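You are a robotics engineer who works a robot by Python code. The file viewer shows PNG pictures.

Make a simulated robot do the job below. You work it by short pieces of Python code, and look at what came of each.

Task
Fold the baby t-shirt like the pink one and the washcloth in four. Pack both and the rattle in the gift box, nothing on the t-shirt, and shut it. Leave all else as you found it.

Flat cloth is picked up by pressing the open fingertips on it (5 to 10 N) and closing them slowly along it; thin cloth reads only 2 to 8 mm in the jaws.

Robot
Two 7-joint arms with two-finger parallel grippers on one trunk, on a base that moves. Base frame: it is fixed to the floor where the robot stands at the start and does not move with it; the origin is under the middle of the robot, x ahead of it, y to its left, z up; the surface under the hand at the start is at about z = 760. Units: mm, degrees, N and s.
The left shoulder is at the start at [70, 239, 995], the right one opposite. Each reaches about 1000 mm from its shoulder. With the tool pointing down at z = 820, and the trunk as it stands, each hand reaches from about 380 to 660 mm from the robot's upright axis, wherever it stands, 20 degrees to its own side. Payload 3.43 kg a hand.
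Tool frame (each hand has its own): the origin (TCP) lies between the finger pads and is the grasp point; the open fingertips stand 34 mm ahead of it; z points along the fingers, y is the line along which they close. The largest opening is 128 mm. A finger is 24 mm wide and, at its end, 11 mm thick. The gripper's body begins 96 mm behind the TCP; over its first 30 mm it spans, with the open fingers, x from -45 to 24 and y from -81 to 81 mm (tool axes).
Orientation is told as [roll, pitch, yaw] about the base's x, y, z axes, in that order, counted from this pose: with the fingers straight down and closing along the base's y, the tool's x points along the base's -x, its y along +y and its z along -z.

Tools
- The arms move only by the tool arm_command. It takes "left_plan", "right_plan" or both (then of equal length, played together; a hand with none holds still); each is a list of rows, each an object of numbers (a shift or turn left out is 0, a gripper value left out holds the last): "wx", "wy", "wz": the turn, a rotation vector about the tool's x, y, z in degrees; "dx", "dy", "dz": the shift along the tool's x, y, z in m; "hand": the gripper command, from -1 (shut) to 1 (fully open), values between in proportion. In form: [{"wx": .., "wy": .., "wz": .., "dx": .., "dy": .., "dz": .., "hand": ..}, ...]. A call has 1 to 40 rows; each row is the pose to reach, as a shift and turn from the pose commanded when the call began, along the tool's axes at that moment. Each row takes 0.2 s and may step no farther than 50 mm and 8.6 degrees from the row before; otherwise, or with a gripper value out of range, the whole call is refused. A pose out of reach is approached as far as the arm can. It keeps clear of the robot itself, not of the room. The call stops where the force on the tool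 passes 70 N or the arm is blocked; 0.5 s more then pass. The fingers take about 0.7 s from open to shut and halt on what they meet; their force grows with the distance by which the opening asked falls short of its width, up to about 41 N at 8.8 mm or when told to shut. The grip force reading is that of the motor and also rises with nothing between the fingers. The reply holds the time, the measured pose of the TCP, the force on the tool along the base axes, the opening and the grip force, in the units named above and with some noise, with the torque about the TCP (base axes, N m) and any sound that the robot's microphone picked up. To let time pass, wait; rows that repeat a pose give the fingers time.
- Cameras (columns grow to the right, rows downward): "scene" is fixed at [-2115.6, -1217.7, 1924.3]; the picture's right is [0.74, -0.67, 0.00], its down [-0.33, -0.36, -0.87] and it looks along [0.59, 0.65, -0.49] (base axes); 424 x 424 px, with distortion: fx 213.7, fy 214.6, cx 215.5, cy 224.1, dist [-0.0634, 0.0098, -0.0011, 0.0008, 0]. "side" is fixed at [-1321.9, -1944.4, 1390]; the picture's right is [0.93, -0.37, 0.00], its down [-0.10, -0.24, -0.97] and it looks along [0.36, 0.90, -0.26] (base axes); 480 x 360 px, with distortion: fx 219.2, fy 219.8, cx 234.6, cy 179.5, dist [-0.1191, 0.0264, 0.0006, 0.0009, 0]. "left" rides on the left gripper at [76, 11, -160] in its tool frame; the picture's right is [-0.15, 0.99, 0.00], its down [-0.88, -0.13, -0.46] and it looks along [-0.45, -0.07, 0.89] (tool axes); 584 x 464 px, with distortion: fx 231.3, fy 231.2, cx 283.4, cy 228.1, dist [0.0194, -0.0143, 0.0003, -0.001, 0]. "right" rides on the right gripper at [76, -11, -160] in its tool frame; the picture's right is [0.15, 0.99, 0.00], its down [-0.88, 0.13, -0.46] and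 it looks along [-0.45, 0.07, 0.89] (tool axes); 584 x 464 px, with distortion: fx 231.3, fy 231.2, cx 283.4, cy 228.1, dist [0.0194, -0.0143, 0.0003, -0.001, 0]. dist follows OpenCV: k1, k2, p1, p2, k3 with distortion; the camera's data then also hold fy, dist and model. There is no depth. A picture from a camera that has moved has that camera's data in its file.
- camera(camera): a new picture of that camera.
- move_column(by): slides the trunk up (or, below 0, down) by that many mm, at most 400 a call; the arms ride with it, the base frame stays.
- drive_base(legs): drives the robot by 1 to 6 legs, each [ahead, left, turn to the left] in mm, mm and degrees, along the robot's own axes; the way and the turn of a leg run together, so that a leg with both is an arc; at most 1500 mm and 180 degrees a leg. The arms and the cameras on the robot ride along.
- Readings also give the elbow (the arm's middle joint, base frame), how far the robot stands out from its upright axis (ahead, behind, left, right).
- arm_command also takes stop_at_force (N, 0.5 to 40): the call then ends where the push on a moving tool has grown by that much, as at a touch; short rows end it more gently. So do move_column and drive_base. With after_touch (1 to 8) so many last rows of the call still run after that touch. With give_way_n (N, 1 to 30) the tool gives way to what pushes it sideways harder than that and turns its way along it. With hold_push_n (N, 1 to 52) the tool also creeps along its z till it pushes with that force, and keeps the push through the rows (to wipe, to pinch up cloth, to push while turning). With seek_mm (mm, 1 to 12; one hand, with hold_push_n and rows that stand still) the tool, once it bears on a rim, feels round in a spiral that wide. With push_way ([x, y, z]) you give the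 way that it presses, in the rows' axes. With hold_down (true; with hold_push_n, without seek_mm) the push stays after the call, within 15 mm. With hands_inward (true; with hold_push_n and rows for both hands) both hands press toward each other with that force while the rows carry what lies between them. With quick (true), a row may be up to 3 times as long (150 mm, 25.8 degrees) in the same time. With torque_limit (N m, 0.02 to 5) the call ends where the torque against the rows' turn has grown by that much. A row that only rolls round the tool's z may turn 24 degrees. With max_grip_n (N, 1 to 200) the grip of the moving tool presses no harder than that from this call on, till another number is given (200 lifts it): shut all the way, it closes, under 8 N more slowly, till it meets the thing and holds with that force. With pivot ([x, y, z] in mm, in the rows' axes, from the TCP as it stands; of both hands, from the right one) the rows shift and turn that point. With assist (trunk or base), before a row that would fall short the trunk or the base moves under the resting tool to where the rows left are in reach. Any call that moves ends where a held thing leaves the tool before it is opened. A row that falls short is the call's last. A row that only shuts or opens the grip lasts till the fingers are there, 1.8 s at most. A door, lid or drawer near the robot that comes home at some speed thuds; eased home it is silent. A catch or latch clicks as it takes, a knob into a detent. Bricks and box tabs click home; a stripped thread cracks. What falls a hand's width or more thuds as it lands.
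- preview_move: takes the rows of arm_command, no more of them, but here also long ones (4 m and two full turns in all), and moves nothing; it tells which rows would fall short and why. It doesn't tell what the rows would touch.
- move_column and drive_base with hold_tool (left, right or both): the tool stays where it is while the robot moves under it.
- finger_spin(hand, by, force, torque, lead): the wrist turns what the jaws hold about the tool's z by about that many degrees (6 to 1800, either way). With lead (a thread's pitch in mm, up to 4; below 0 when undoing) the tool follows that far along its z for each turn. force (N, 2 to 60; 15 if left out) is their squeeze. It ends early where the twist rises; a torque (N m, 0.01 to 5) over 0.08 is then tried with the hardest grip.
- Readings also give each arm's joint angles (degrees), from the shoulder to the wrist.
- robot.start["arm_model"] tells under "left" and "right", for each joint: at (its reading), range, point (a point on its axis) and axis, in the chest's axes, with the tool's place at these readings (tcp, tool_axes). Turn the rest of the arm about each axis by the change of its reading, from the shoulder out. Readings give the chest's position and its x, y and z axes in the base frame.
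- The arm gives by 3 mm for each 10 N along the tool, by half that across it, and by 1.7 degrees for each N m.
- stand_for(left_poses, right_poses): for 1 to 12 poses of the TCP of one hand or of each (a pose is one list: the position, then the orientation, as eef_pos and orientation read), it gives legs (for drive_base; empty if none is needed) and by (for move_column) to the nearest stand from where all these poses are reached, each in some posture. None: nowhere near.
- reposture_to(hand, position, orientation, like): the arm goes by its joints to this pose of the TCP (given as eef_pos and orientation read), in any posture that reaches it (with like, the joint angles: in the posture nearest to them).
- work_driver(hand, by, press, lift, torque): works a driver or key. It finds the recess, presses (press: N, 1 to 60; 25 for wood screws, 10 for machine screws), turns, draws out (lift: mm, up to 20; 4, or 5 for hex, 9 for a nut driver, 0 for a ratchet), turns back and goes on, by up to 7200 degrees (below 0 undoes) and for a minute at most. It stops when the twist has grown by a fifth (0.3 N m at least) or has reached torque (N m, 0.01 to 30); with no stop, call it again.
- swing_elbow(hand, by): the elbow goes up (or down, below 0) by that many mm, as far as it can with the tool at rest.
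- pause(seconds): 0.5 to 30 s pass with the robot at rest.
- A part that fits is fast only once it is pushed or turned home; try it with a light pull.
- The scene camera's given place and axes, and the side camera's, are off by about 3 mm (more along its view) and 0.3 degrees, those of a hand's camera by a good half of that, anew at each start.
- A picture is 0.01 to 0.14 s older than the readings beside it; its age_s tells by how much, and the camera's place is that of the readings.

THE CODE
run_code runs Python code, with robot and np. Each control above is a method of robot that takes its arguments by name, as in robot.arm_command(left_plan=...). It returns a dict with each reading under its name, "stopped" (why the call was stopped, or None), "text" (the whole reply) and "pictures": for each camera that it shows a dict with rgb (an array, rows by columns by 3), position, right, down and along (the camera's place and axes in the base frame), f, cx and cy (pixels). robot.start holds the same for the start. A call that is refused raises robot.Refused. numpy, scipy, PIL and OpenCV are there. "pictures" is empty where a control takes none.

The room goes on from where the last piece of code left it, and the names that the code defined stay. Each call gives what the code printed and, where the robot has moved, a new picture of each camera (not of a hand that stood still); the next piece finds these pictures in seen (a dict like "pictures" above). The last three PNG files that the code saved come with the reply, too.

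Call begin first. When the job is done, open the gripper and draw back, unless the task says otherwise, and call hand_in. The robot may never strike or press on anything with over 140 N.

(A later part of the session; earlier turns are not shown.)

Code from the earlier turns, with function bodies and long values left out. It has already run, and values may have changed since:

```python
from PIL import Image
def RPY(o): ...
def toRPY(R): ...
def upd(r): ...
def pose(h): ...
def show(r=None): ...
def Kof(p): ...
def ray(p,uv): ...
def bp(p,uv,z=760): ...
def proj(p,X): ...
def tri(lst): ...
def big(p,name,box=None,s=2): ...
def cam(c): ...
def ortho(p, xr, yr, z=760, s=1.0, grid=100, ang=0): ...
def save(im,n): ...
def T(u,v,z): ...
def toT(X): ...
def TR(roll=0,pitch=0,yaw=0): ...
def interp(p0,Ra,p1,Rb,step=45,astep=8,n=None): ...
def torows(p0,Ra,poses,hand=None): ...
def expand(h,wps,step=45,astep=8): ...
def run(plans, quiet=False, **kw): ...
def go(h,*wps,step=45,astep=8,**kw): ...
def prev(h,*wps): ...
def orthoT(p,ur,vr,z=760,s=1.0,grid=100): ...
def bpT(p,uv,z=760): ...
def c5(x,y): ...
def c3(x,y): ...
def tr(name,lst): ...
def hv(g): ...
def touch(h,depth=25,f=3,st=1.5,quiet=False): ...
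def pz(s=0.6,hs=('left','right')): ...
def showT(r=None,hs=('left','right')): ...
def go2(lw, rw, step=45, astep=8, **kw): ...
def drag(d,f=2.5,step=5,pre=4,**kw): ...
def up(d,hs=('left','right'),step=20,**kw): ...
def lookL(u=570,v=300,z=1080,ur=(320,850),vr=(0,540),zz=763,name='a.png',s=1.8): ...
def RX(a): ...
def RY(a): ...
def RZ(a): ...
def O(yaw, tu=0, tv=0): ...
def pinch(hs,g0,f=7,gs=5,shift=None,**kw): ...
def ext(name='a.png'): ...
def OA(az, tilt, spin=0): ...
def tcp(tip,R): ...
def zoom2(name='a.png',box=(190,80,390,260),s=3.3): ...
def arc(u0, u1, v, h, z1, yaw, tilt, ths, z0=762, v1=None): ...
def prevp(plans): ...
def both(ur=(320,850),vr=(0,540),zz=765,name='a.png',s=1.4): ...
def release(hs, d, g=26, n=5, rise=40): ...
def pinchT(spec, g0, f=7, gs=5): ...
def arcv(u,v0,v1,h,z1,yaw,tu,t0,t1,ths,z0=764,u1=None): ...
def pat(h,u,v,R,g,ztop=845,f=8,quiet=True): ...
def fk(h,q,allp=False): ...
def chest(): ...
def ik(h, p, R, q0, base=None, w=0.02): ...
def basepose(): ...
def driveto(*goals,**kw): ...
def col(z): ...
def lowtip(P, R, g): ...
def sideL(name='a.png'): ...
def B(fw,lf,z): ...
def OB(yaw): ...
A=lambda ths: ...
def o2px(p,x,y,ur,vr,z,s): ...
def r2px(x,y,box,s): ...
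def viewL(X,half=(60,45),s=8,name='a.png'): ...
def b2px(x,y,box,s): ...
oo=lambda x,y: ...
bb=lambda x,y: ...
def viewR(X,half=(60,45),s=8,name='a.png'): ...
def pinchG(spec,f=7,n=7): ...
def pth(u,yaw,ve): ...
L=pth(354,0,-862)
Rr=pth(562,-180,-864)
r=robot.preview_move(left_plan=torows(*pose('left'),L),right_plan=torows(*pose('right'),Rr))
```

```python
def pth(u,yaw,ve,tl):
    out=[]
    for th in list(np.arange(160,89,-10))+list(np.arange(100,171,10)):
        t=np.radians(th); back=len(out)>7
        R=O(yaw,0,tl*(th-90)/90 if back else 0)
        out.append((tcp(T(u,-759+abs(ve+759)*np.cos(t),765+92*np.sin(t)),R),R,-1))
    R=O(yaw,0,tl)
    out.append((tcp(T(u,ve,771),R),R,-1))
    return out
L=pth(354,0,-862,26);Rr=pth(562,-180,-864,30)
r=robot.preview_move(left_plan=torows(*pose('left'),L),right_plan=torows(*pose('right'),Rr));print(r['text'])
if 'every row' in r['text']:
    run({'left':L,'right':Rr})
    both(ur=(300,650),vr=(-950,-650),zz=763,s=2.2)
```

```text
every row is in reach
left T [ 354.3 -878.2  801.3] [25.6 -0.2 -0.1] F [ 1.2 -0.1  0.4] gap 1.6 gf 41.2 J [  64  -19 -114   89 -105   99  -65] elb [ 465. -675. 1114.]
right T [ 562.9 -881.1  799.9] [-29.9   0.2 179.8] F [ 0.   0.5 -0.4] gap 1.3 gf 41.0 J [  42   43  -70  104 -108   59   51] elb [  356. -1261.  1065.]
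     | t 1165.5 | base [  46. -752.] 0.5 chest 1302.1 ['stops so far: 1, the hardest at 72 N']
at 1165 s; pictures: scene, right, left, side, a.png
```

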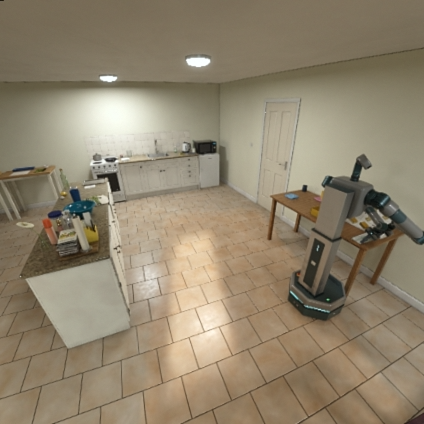

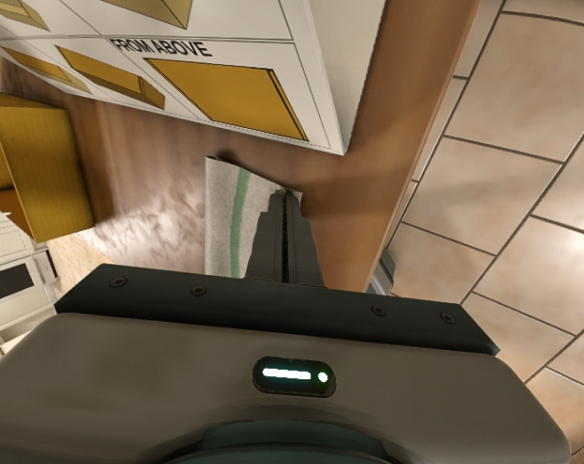

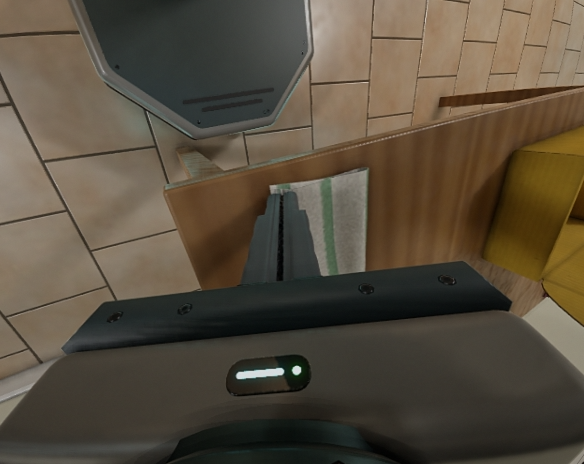

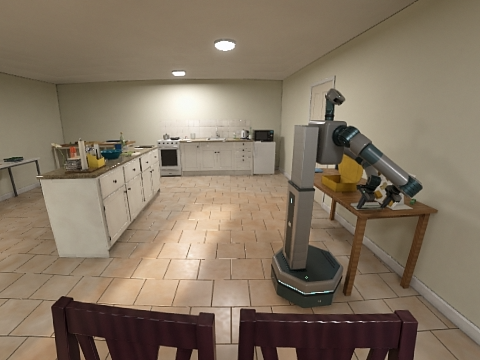

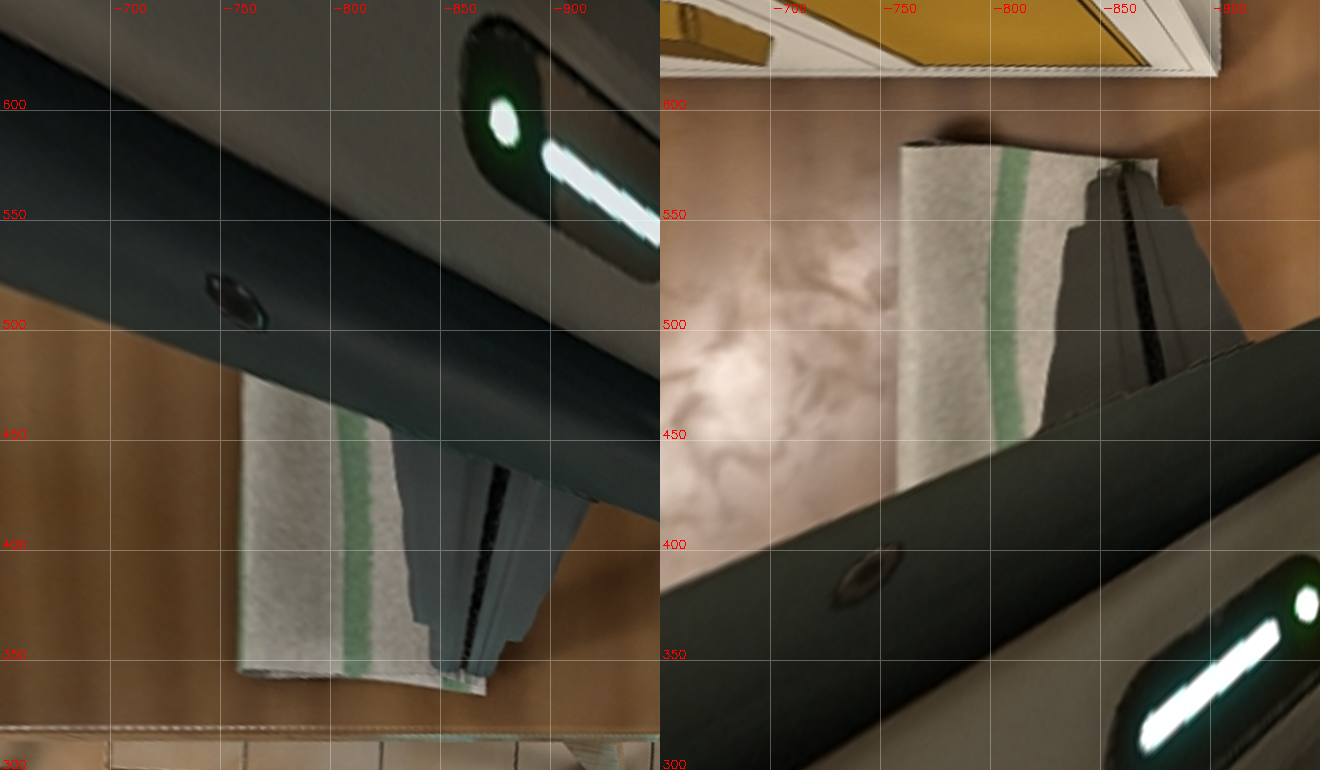

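```python
pl={}
for h in ('left','right'):
    p,R=pose(h);k=abs(R[2,1])/2
    pl[h]=[(p+[0,0,x*k],R,hv(x)) for x in (8,15,22)]+[(p+T(0,-2.5*i,22*k+5*i),R,hv(22)) for i in range(1,5)]+[(p+T(0,-8,22*k+45),R,hv(22))]
run(pl)
go2([(T(370,-800,930),O(0,0,10))],[(T(560,-900,950),O(-180,0,10))],quiet=True)
go('left',(T(410,-660,980),O(70),1),quiet=True)
go('right',(T(500,-920,1000),O(-135),1),(T(460,-920,1000),O(-90),1),quiet=True)
both(ur=(300,650),vr=(-950,-650),zz=763,s=2.2)
```

```text
left T [ 354.5 -886.8  850.9] [25.6 -0.1 -0.1] F [ 0.1  0.1 -0.4] gap 21.4 gf 0.1 J [  67  -19 -110   93 -101  103  -63] elb [ 476. -681. 1139.]
right T [ 562.5 -888.1  851.6] [-29.9   0.1 179.8] F [0.6 0.1 1.1] gap 22.7 gf 0.1 J [  46   46  -68  109 -105   63   54] elb [  358. -1276.  1082.]
     | t 1167.6 | base [  46. -752.] 0.5 chest 1301.5 ['stops so far: 1, the hardest at 72 N']
at 1176 s; pictures: scene, right, left, side, a.png
```

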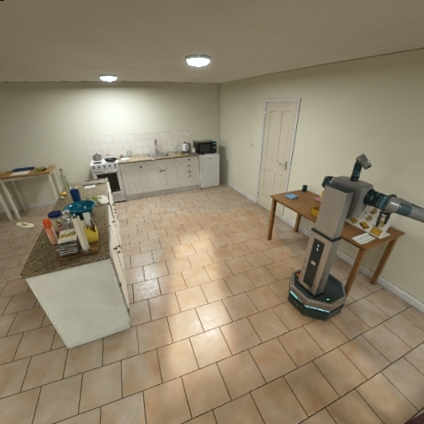

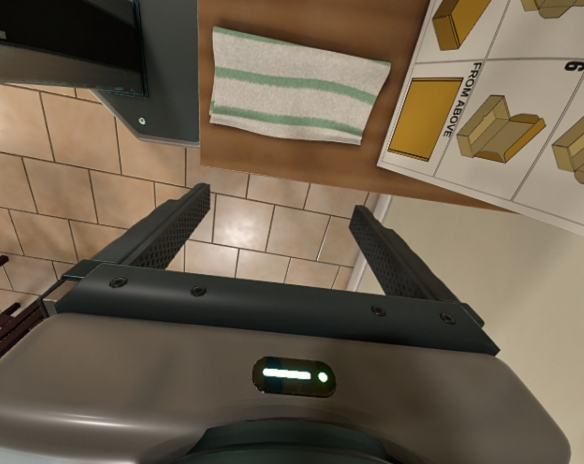

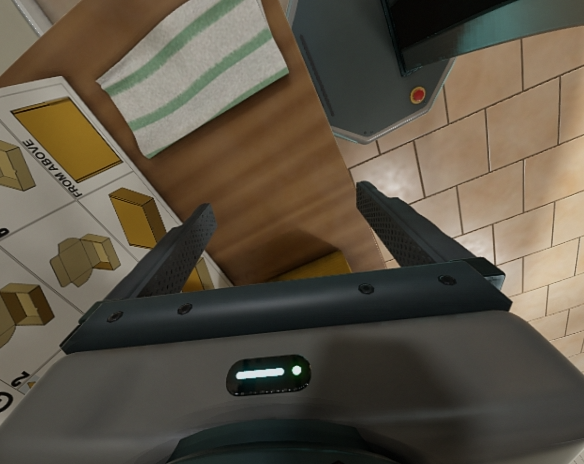

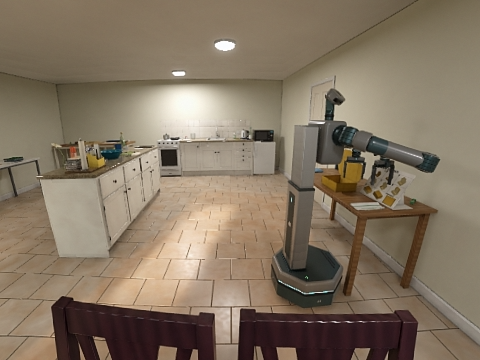

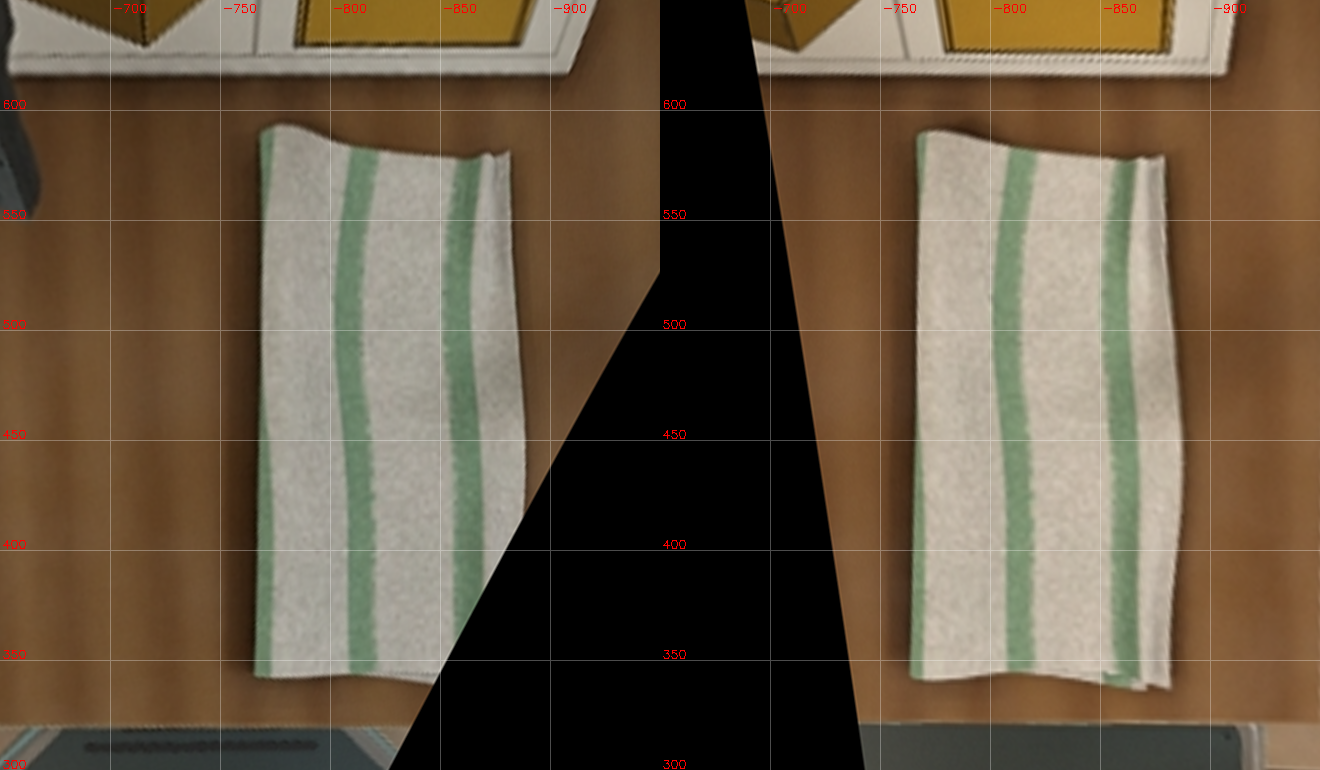

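```python
driveto((-40,-680,0))
print([pat('right',u,-774,O(-90),60,ztop=825) for u in (390,515)])
print([pat('right',u,-872,O(-90),0,ztop=825) for u in (358,560)])
go('right',(T(574,-821,830),O(-90),hv(32)))
both(ur=(300,650),vr=(-950,-650),zz=763,s=2.2)
```

```text
left T [ 323.5 -589.3  978.1] [ 0.1  0.  70.3] F [ 0.3  0.3 -0.1] gap 127.5 gf 0.1 J [  76   28  -92  140 -105   94    0] elb [ 406. -263. 1205.]
right T [ 375.1 -850.8 1001. ] [  0.1  -0.2 -89.9] F [ 0.2  0.2 -0.4] gap 127.7 gf 0.0 J [  71   43  -80  137 -102   98    3] elb [  356. -1185.  1196.]
     | t 1178.3 | base [ -38. -678.] 0.7 chest 1302.2 ['stops so far: 1, the hardest at 72 N']
[np.float64(3.7), np.float64(4.0)]
[np.float64(3.7), np.float64(3.2)]
right T [ 574.1 -821.7  829. ] [  0.1   0.1 -90.3] F [0.1 0.4 0.6] gap 31.9 gf 0.2 J [  63   29  -85   90 -113   82  -28] elb [  385. -1099.  1130.]
     | t 1199.4 | base [ -38. -678.] 0.7 chest 1300.6 ['stops so far: 1, the hardest at 72 N']
at 1199 s; pictures: scene, right, left, side, a.png
```

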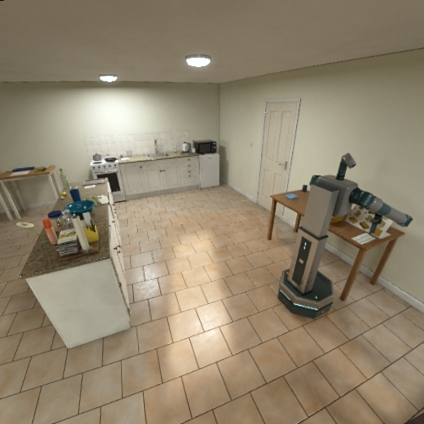

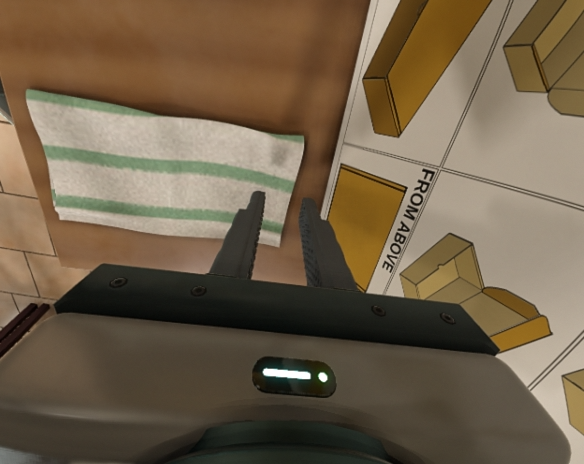

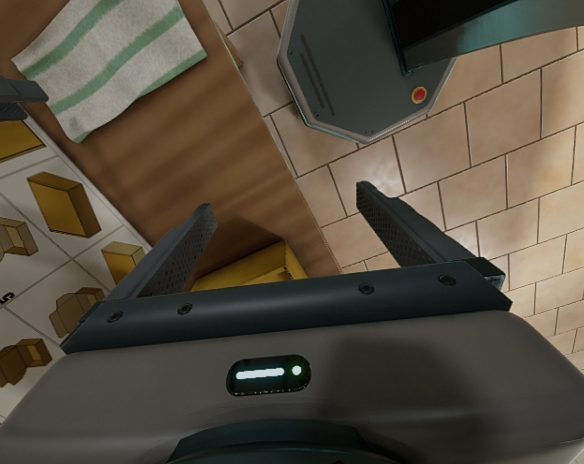

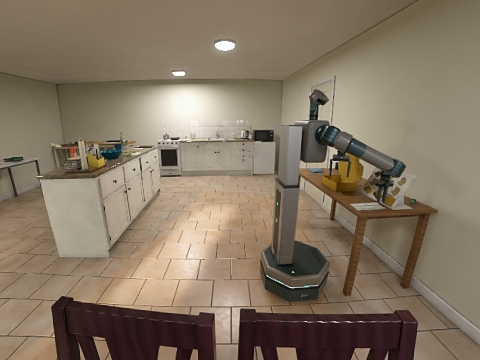

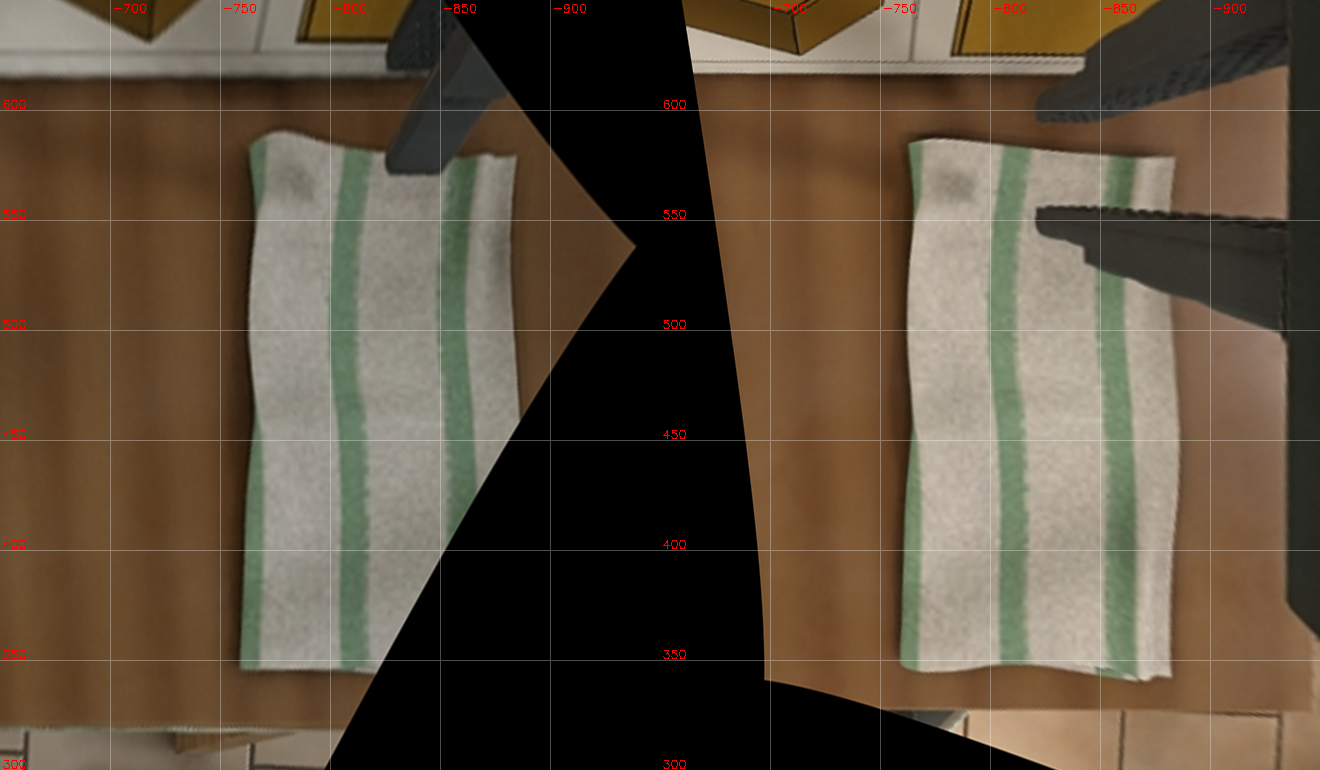

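```python
go('right',(T(574.5,-824,804),O(-90)),step=13,quiet=True)
touch('right',16)
pinch(['right'],32,shift={'right':T(-14,0,0)})
up(18,hs=('right',),step=6)
viewL(T(560,-824,775),half=(70,55),s=7,name='b.png')
a=cam('right')['rgb'][90:270,190:390];Image.fromarray(a).resize((800,720),Image.BICUBIC).save('a.png')
```

```text
right T [ 576.2 -822.6  795.3] [ -0.1  -0.2 -89.8] F [-0.  -0.2  0.1] gap 31.9 gf 0.1 J [  61   28  -86   86 -115   79  -30] elb [  380. -1088.  1113.]
    stopped in row 9 (right hand): the force on the tool changed by as much as was asked; the commanded pose now l | t 1202.7 | base [ -38. -678.] 0.7 chest 1300.2 ['stops so far: 1, the hardest at 72 N']
right T [ 561.6 -822.7  795.7] [  0.1   0.  -89.8] F [2.  0.5 6.4] gap 2.6 gf 40.6 J [  61   29  -86   89 -116   79  -28] elb [  375. -1098.  1112.]
     | t 1206.2 | base [ -38. -678.] 0.7 chest 1300.3 ['stops so far: 1, the hardest at 72 N']
right T [ 560.1 -823.6  810.4] [  0.   -0.1 -89.7] F [0.1 0.  0.3] gap 2.6 gf 41.1 J [  62   30  -86   90 -115   80  -28] elb [  381. -1100.  1119.]
     | t 1207.3 | base [ -38. -678.] 0.7 chest 1300.2 ['stops so far: 1, the hardest at 72 N']
at 1207 s; pictures: scene, right, side, b.png, a.png
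```

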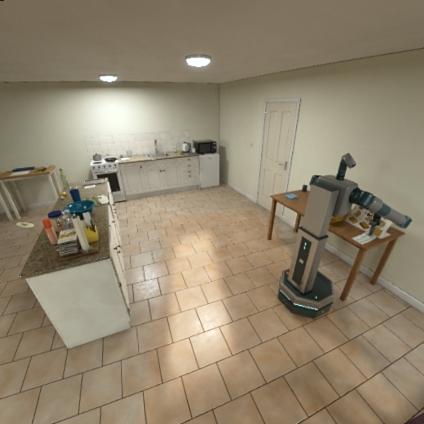

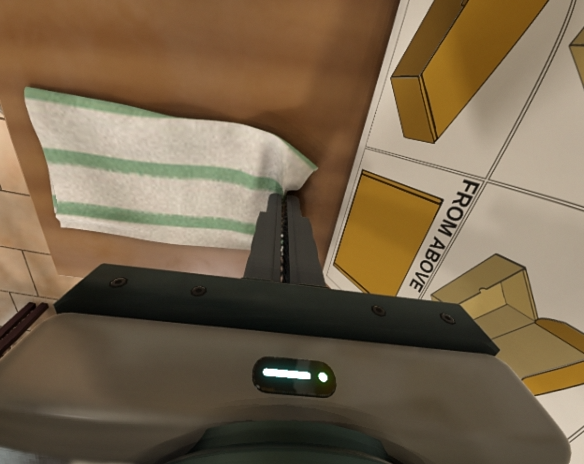

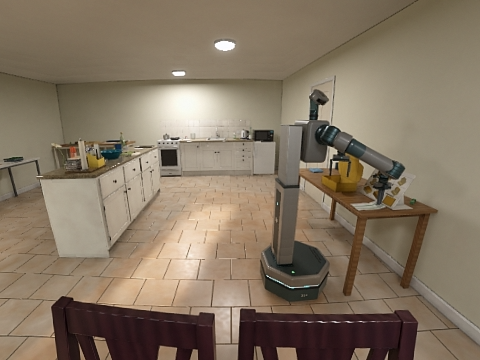

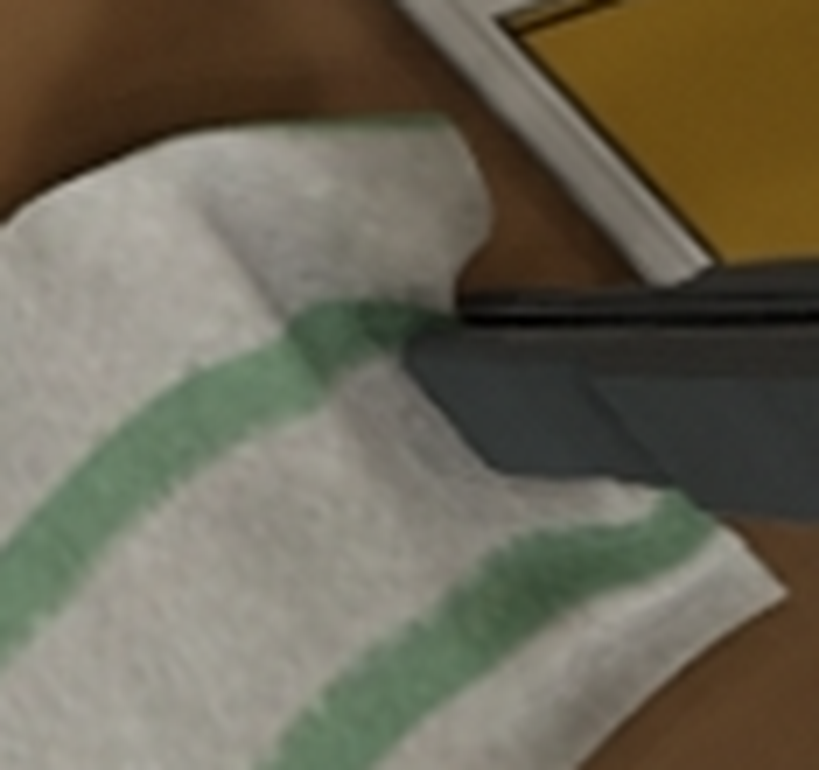

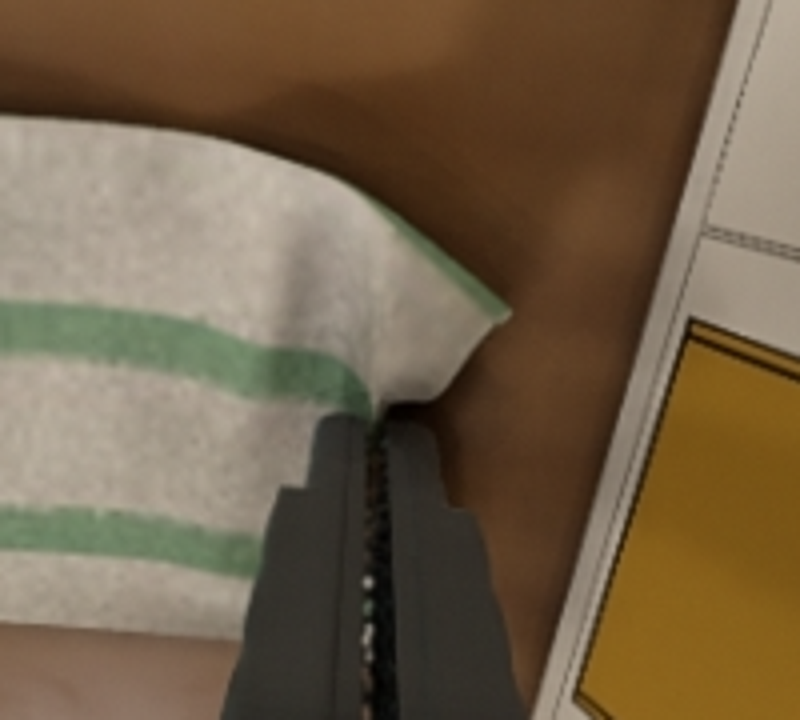

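```python
Rr=arc(560,366,-823.5,84,776,-90,25,np.arange(12,181,6),z0=766,v1=-821)
prevp({'right':Rr})
run({'right':Rr[:16]})
viewL(T(470,-824,810),half=(90,70),s=6,name='b.png')
```

```text
every row is in reach
right T [ 432.4 -822.7  887.1] [ 18.1   0.  -90. ] F [-0.3 -0.5 -0.2] gap 2.7 gf 40.7 J [  59   39  -89  131 -139   92    1] elb [  342. -1162.  1118.]
     | t 1210.9 | base [ -38. -678.] 0.7 chest 1301.2 ['stops so far: 1, the hardest at 72 N']
at 1211 s; pictures: scene, right, side, b.png
```

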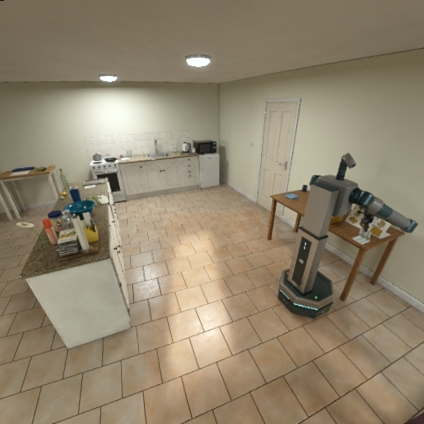

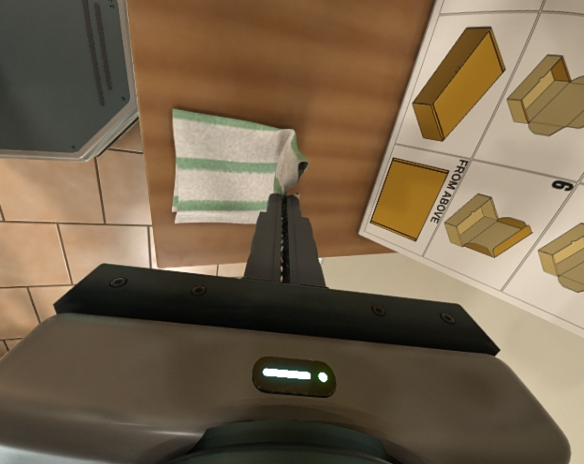

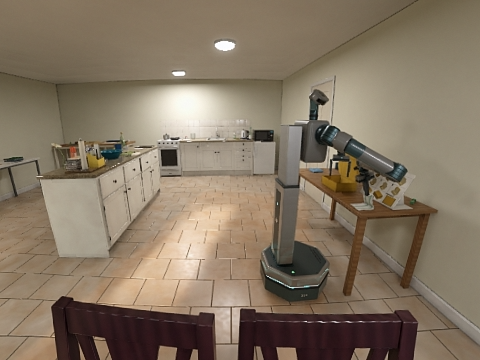

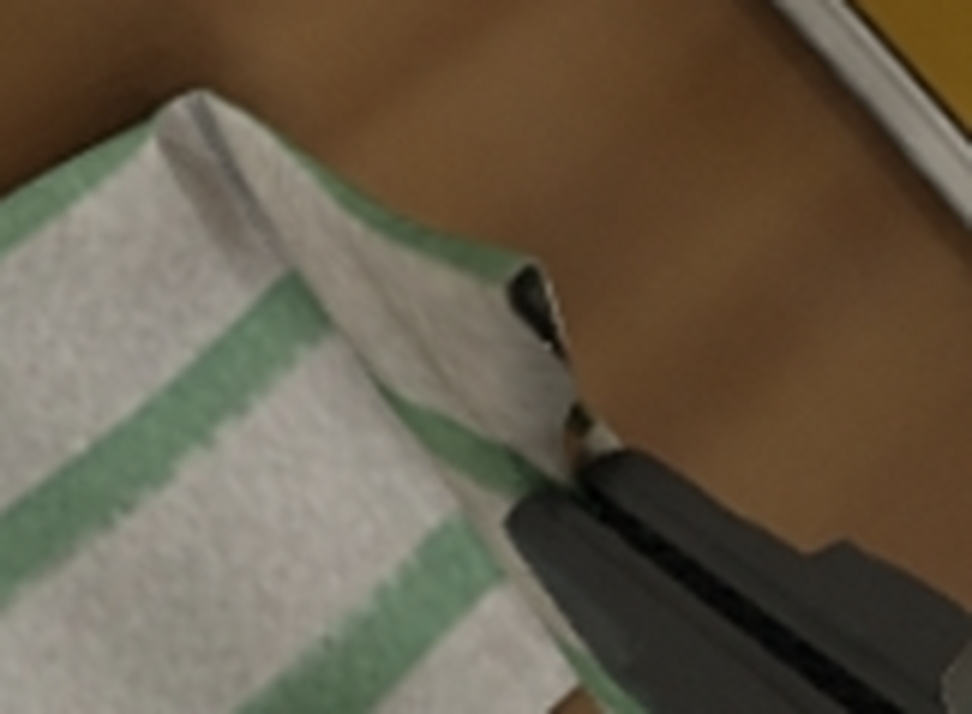

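```python
run({'right':Rr[16:]})
both(ur=(280,560),vr=(-950,-700),zz=766,s=2.6)
```

```text
right T [ 351.9 -818.6  805.6] [ 25.2  -0.1 -90.1] F [-0.7 -0.2 -0.3] gap 2.7 gf 41.1 J [  51   36 -106  134 -164   93   15] elb [  314. -1145.  1068.]
     | t 1215.3 | base [ -38. -678.] 0.7 chest 1302.3 ['stops so far: 1, the hardest at 72 N']
at 1215 s; pictures: scene, right, side, a.png
```

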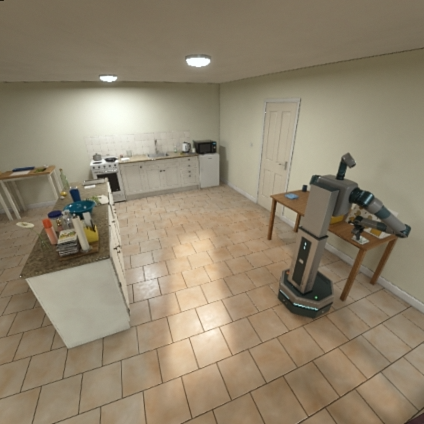

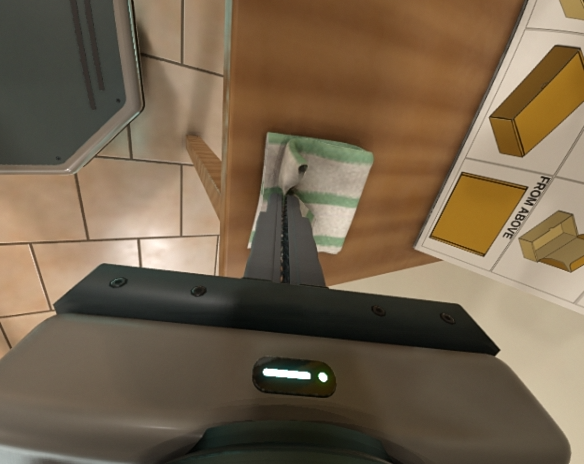

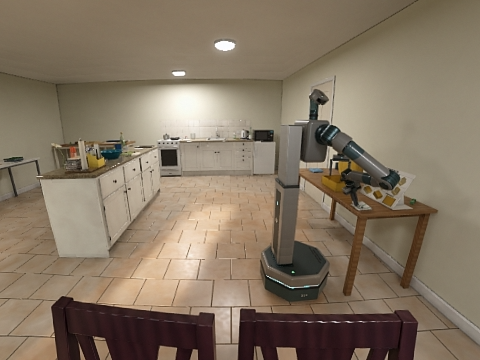

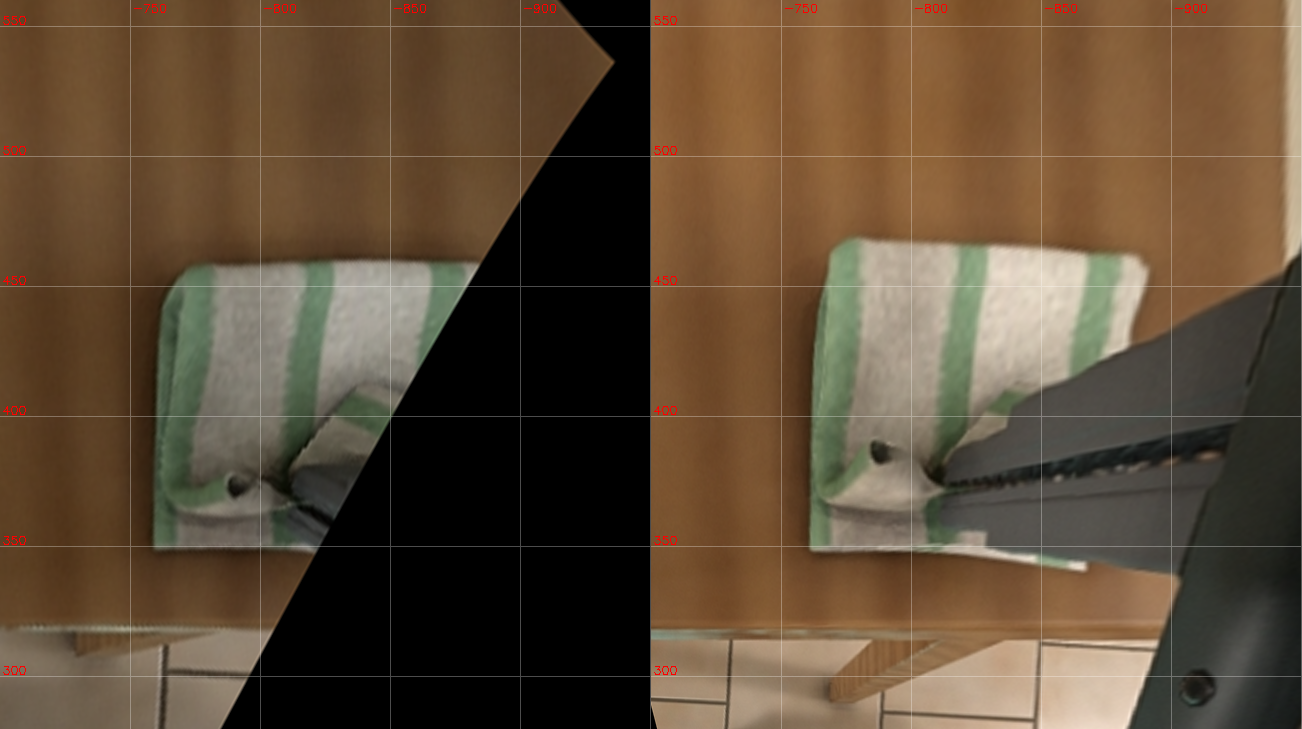

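```python
p,R=pose('right');k=abs(R[2,1])/2
R2=O(-90,20)
run({'right':[(p+[0,0,x*k],R,hv(x)) for x in (8,15,22)]+[(p+T(-4*i,0,22*k+2*i),O(-90,25-1.5*i),hv(22)) for i in range(1,6)]+[(p+T(-20,0,22*k+25),O(-90,14),hv(22)),(p+T(-10,0,22*k+60),O(-90,8),hv(22))]})
go('right',(T(400,-900,930),O(-90),1),quiet=True)
both(ur=(280,560),vr=(-950,-700),zz=766,s=2.6)
```

```text
right T [ 343.9 -819.7  870.3] [  8.1   0.  -90. ] F [-1.1  0.2  1.3] gap 21.7 gf 0.0 J [  60   38  -97  137 -132   92   11] elb [  343. -1158.  1122.]
     | t 1217.9 | base [ -38. -678.] 0.7 chest 1300.6 ['stops so far: 1, the hardest at 72 N']
at 1219 s; pictures: scene, right, side, a.png
```

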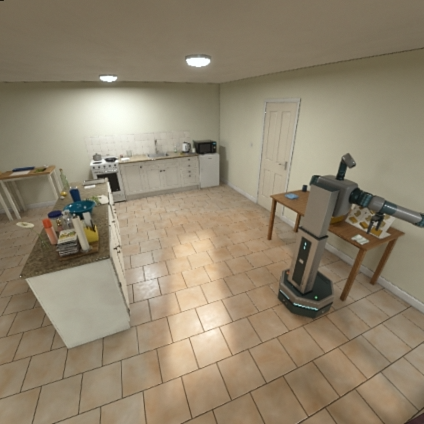

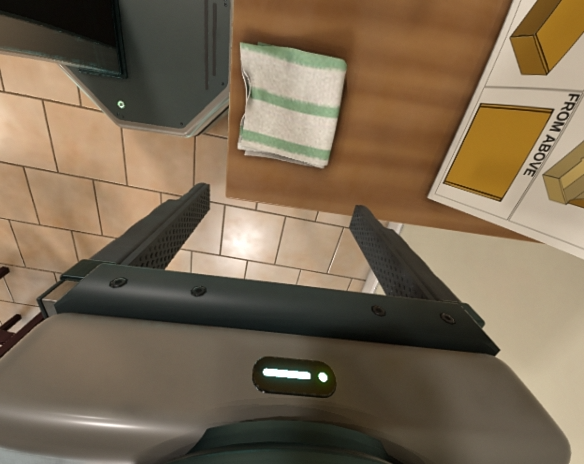

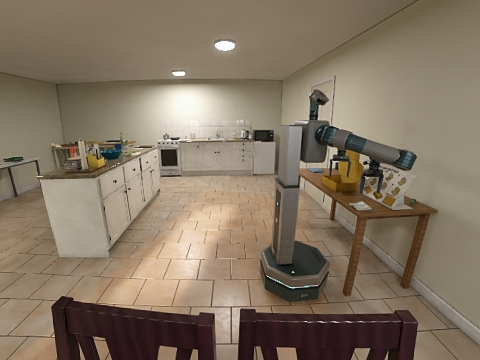

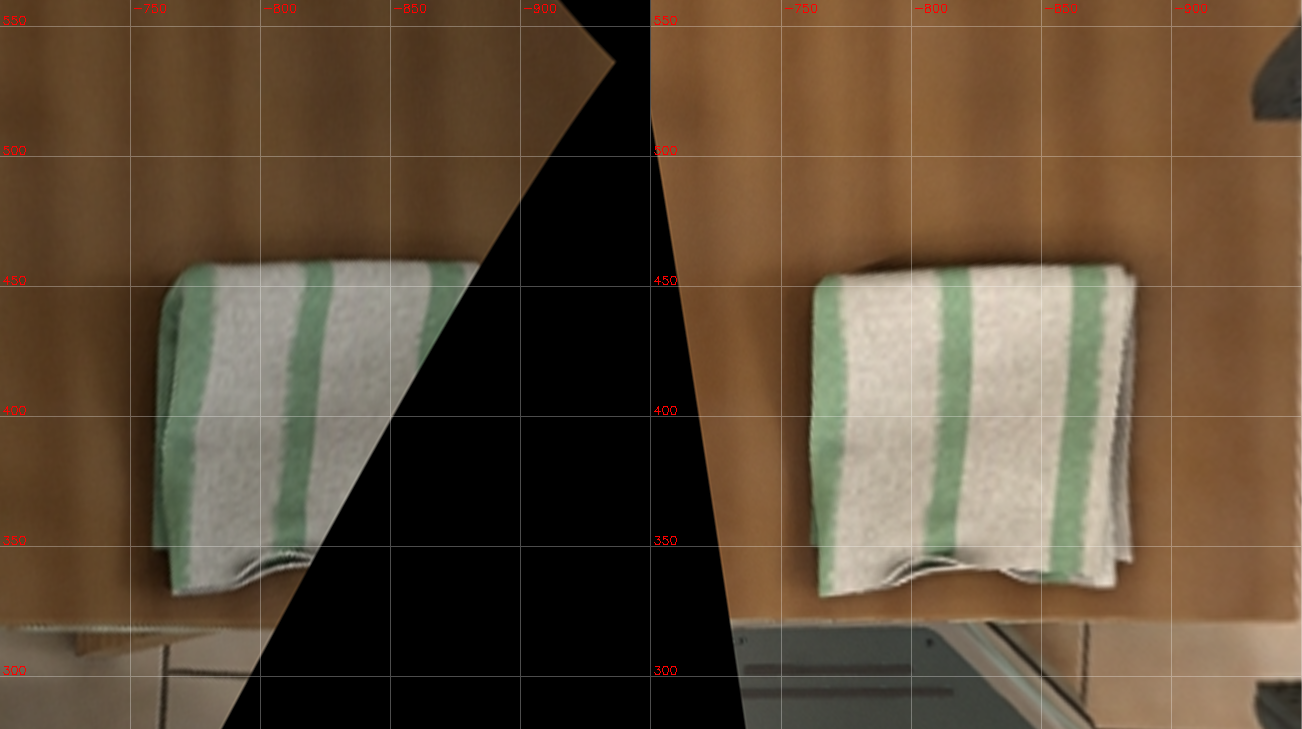

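```python
go('right',(T(360,-815,860),O(-90),hv(30)),(T(343,-813,830),O(-90),hv(30)),(T(343,-813,818),O(-90),hv(30)),step=20)
a=cam('right')['rgb'][130:240,230:350];Image.fromarray(a).resize((840,770),Image.BICUBIC).save('a.png')
viewL(T(345,-815,775),half=(60,45),s=8,name='b.png')
```

```text
right T [ 341.  -814.1  817.1] [ -0.   -0.2 -89.8] F [ 0.6  0.1 -0.2] gap 30.4 gf 0.0 J [  58   37  -99  127 -128   85    5] elb [  342. -1145.  1106.]
     | t 1221.5 | base [ -38. -678.] 0.7 chest 1302.3 ['stops so far: 1, the hardest at 72 N']
at 1222 s; pictures: scene, right, side, a.png, b.png
```

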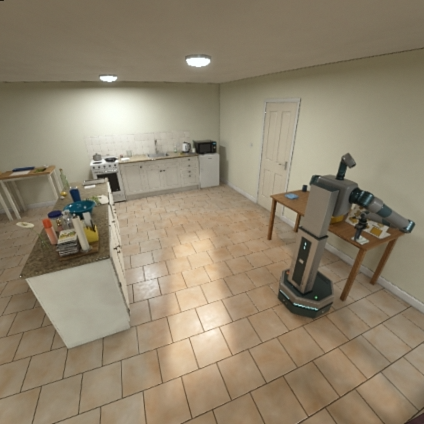

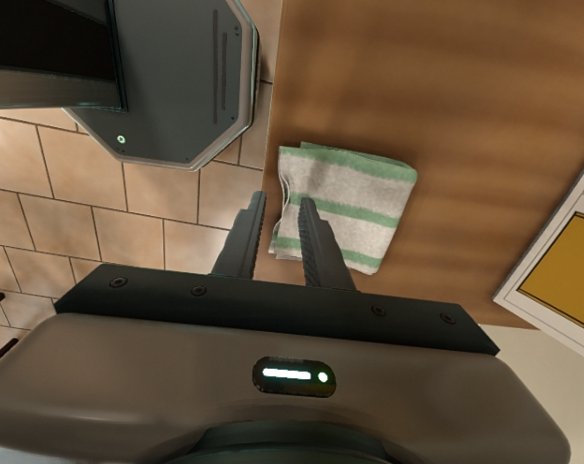

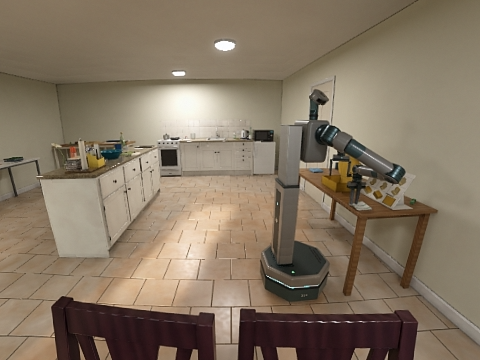

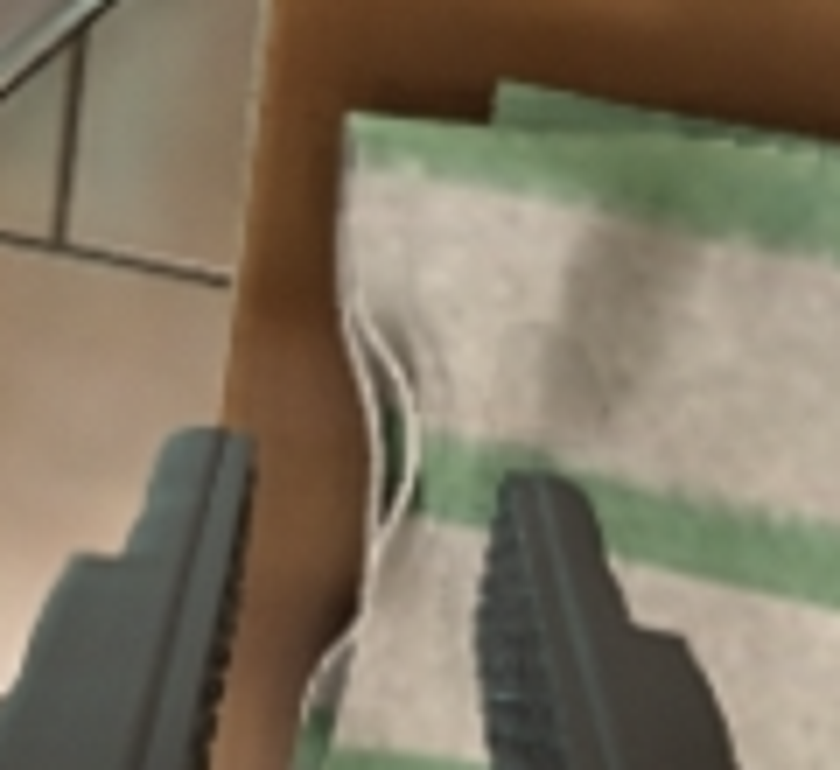

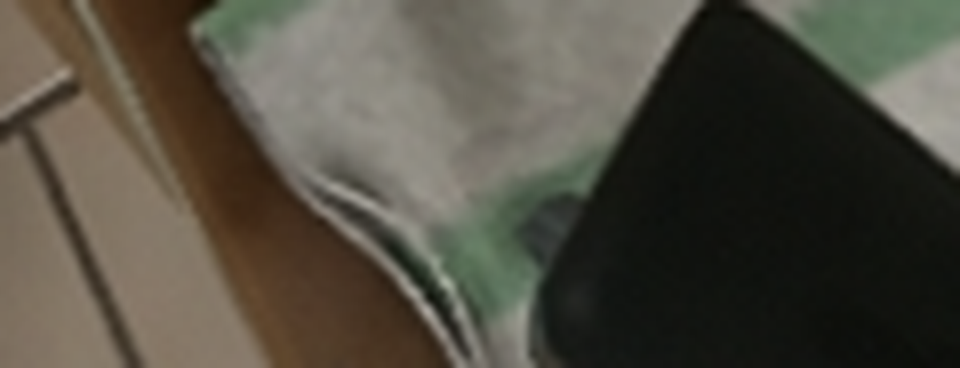

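```python
go('right',(T(344,-810,801.5),O(-90)),step=6)
run({'right':[(pose('right')[0],pose('right')[1],hv(g)) for g in (22,16,10,5)]+[(pose('right')[0],pose('right')[1],-1)]*5})
go('right',(T(350,-810,822),O(-90)),step=6)
a=cam('right')['rgb'][110:270,210:430];Image.fromarray(a).resize((880,640),Image.BICUBIC).save('a.png')
```

```text
right T [ 344.4 -810.7  801.9] [  0.    0.1 -90.3] F [-0.7 -0.   0.5] gap 30.4 gf 0.1 J [  57   36  -99  125 -129   84    4] elb [  339. -1143.  1096.]
     | t 1222.6 | base [ -38. -678.] 0.7 chest 1302.3 ['stops so far: 1, the hardest at 72 N']
right T [ 344.8 -809.7  802. ] [ -0.2   0.3 -90.2] F [-0.4  0.6 -0.4] gap 2.2 gf 40.6 J [  57   36  -99  125 -128   83    4] elb [  338. -1146.  1099.]
     | t 1229.9 | base [ -38. -678.] 0.7 chest 1302.3 ['stops so far: 1, the hardest at 72 N']
right T [ 350.8 -810.4  822. ] [  0.2  -0.1 -90.3] F [0.5 0.5 0.2] gap 2.2 gf 41.0 J [  58   36  -98  127 -127   85    4] elb [  344. -1144.  1108.]
     | t 1231.3 | base [ -38. -678.] 0.7 chest 1302.3 ['stops so far: 1, the hardest at 72 N']
at 1231 s; pictures: scene, right, side, a.png
```

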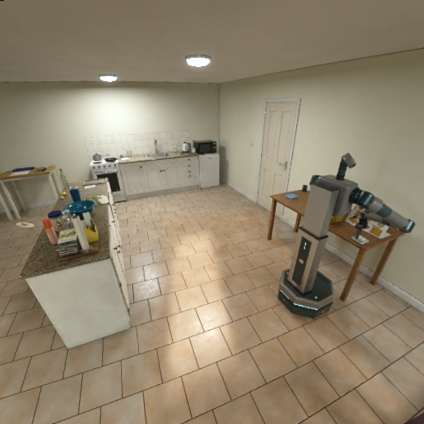

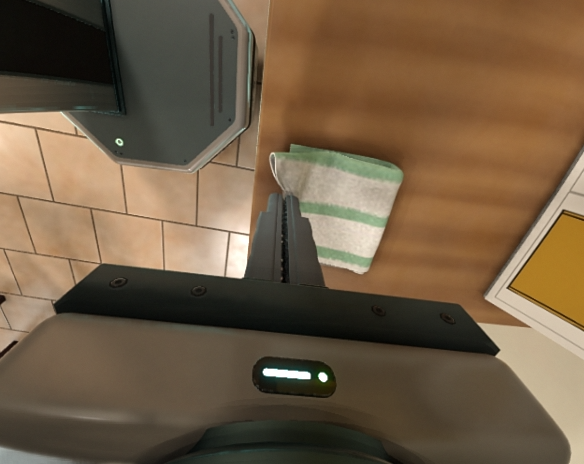

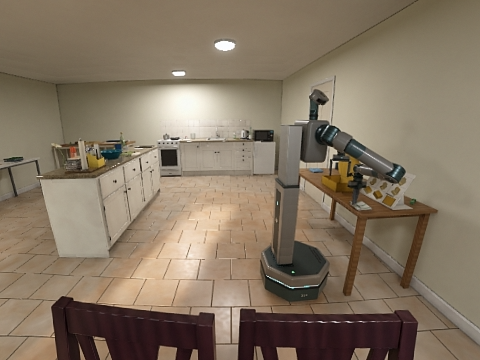

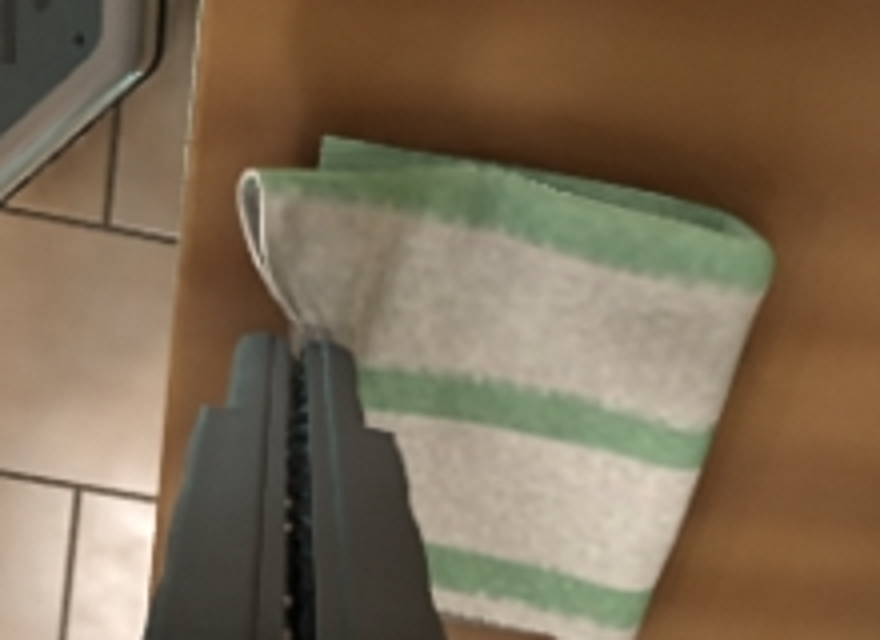

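```python
rows=[]
for th in list(range(160,99,-10))+list(range(110,171,10)):
    t=np.radians(th);R=O(-90,0 if len(rows)<7 else 20*(th-100)/80)
    rows.append((tcp(T(462+104*np.cos(t),-810,768+90*np.sin(t)),R),R,-1))
R=O(-90,20);rows.append((tcp(T(358,-810,774),R),R,-1))
run({'right':rows})
both(ur=(280,560),vr=(-950,-700),zz=768,s=2.6)
```

```text
right T [ 345.2 -811.5  804.8] [ 19.7  -0.1 -90. ] F [ 0.  -0.1  0.7] gap 2.2 gf 41.1 J [  53   35 -106  133 -156   92   15] elb [  325. -1140.  1074.]
     | t 1234.8 | base [ -38. -678.] 0.7 chest 1302.0 ['stops so far: 1, the hardest at 72 N']
at 1235 s; pictures: scene, right, side, a.png
```

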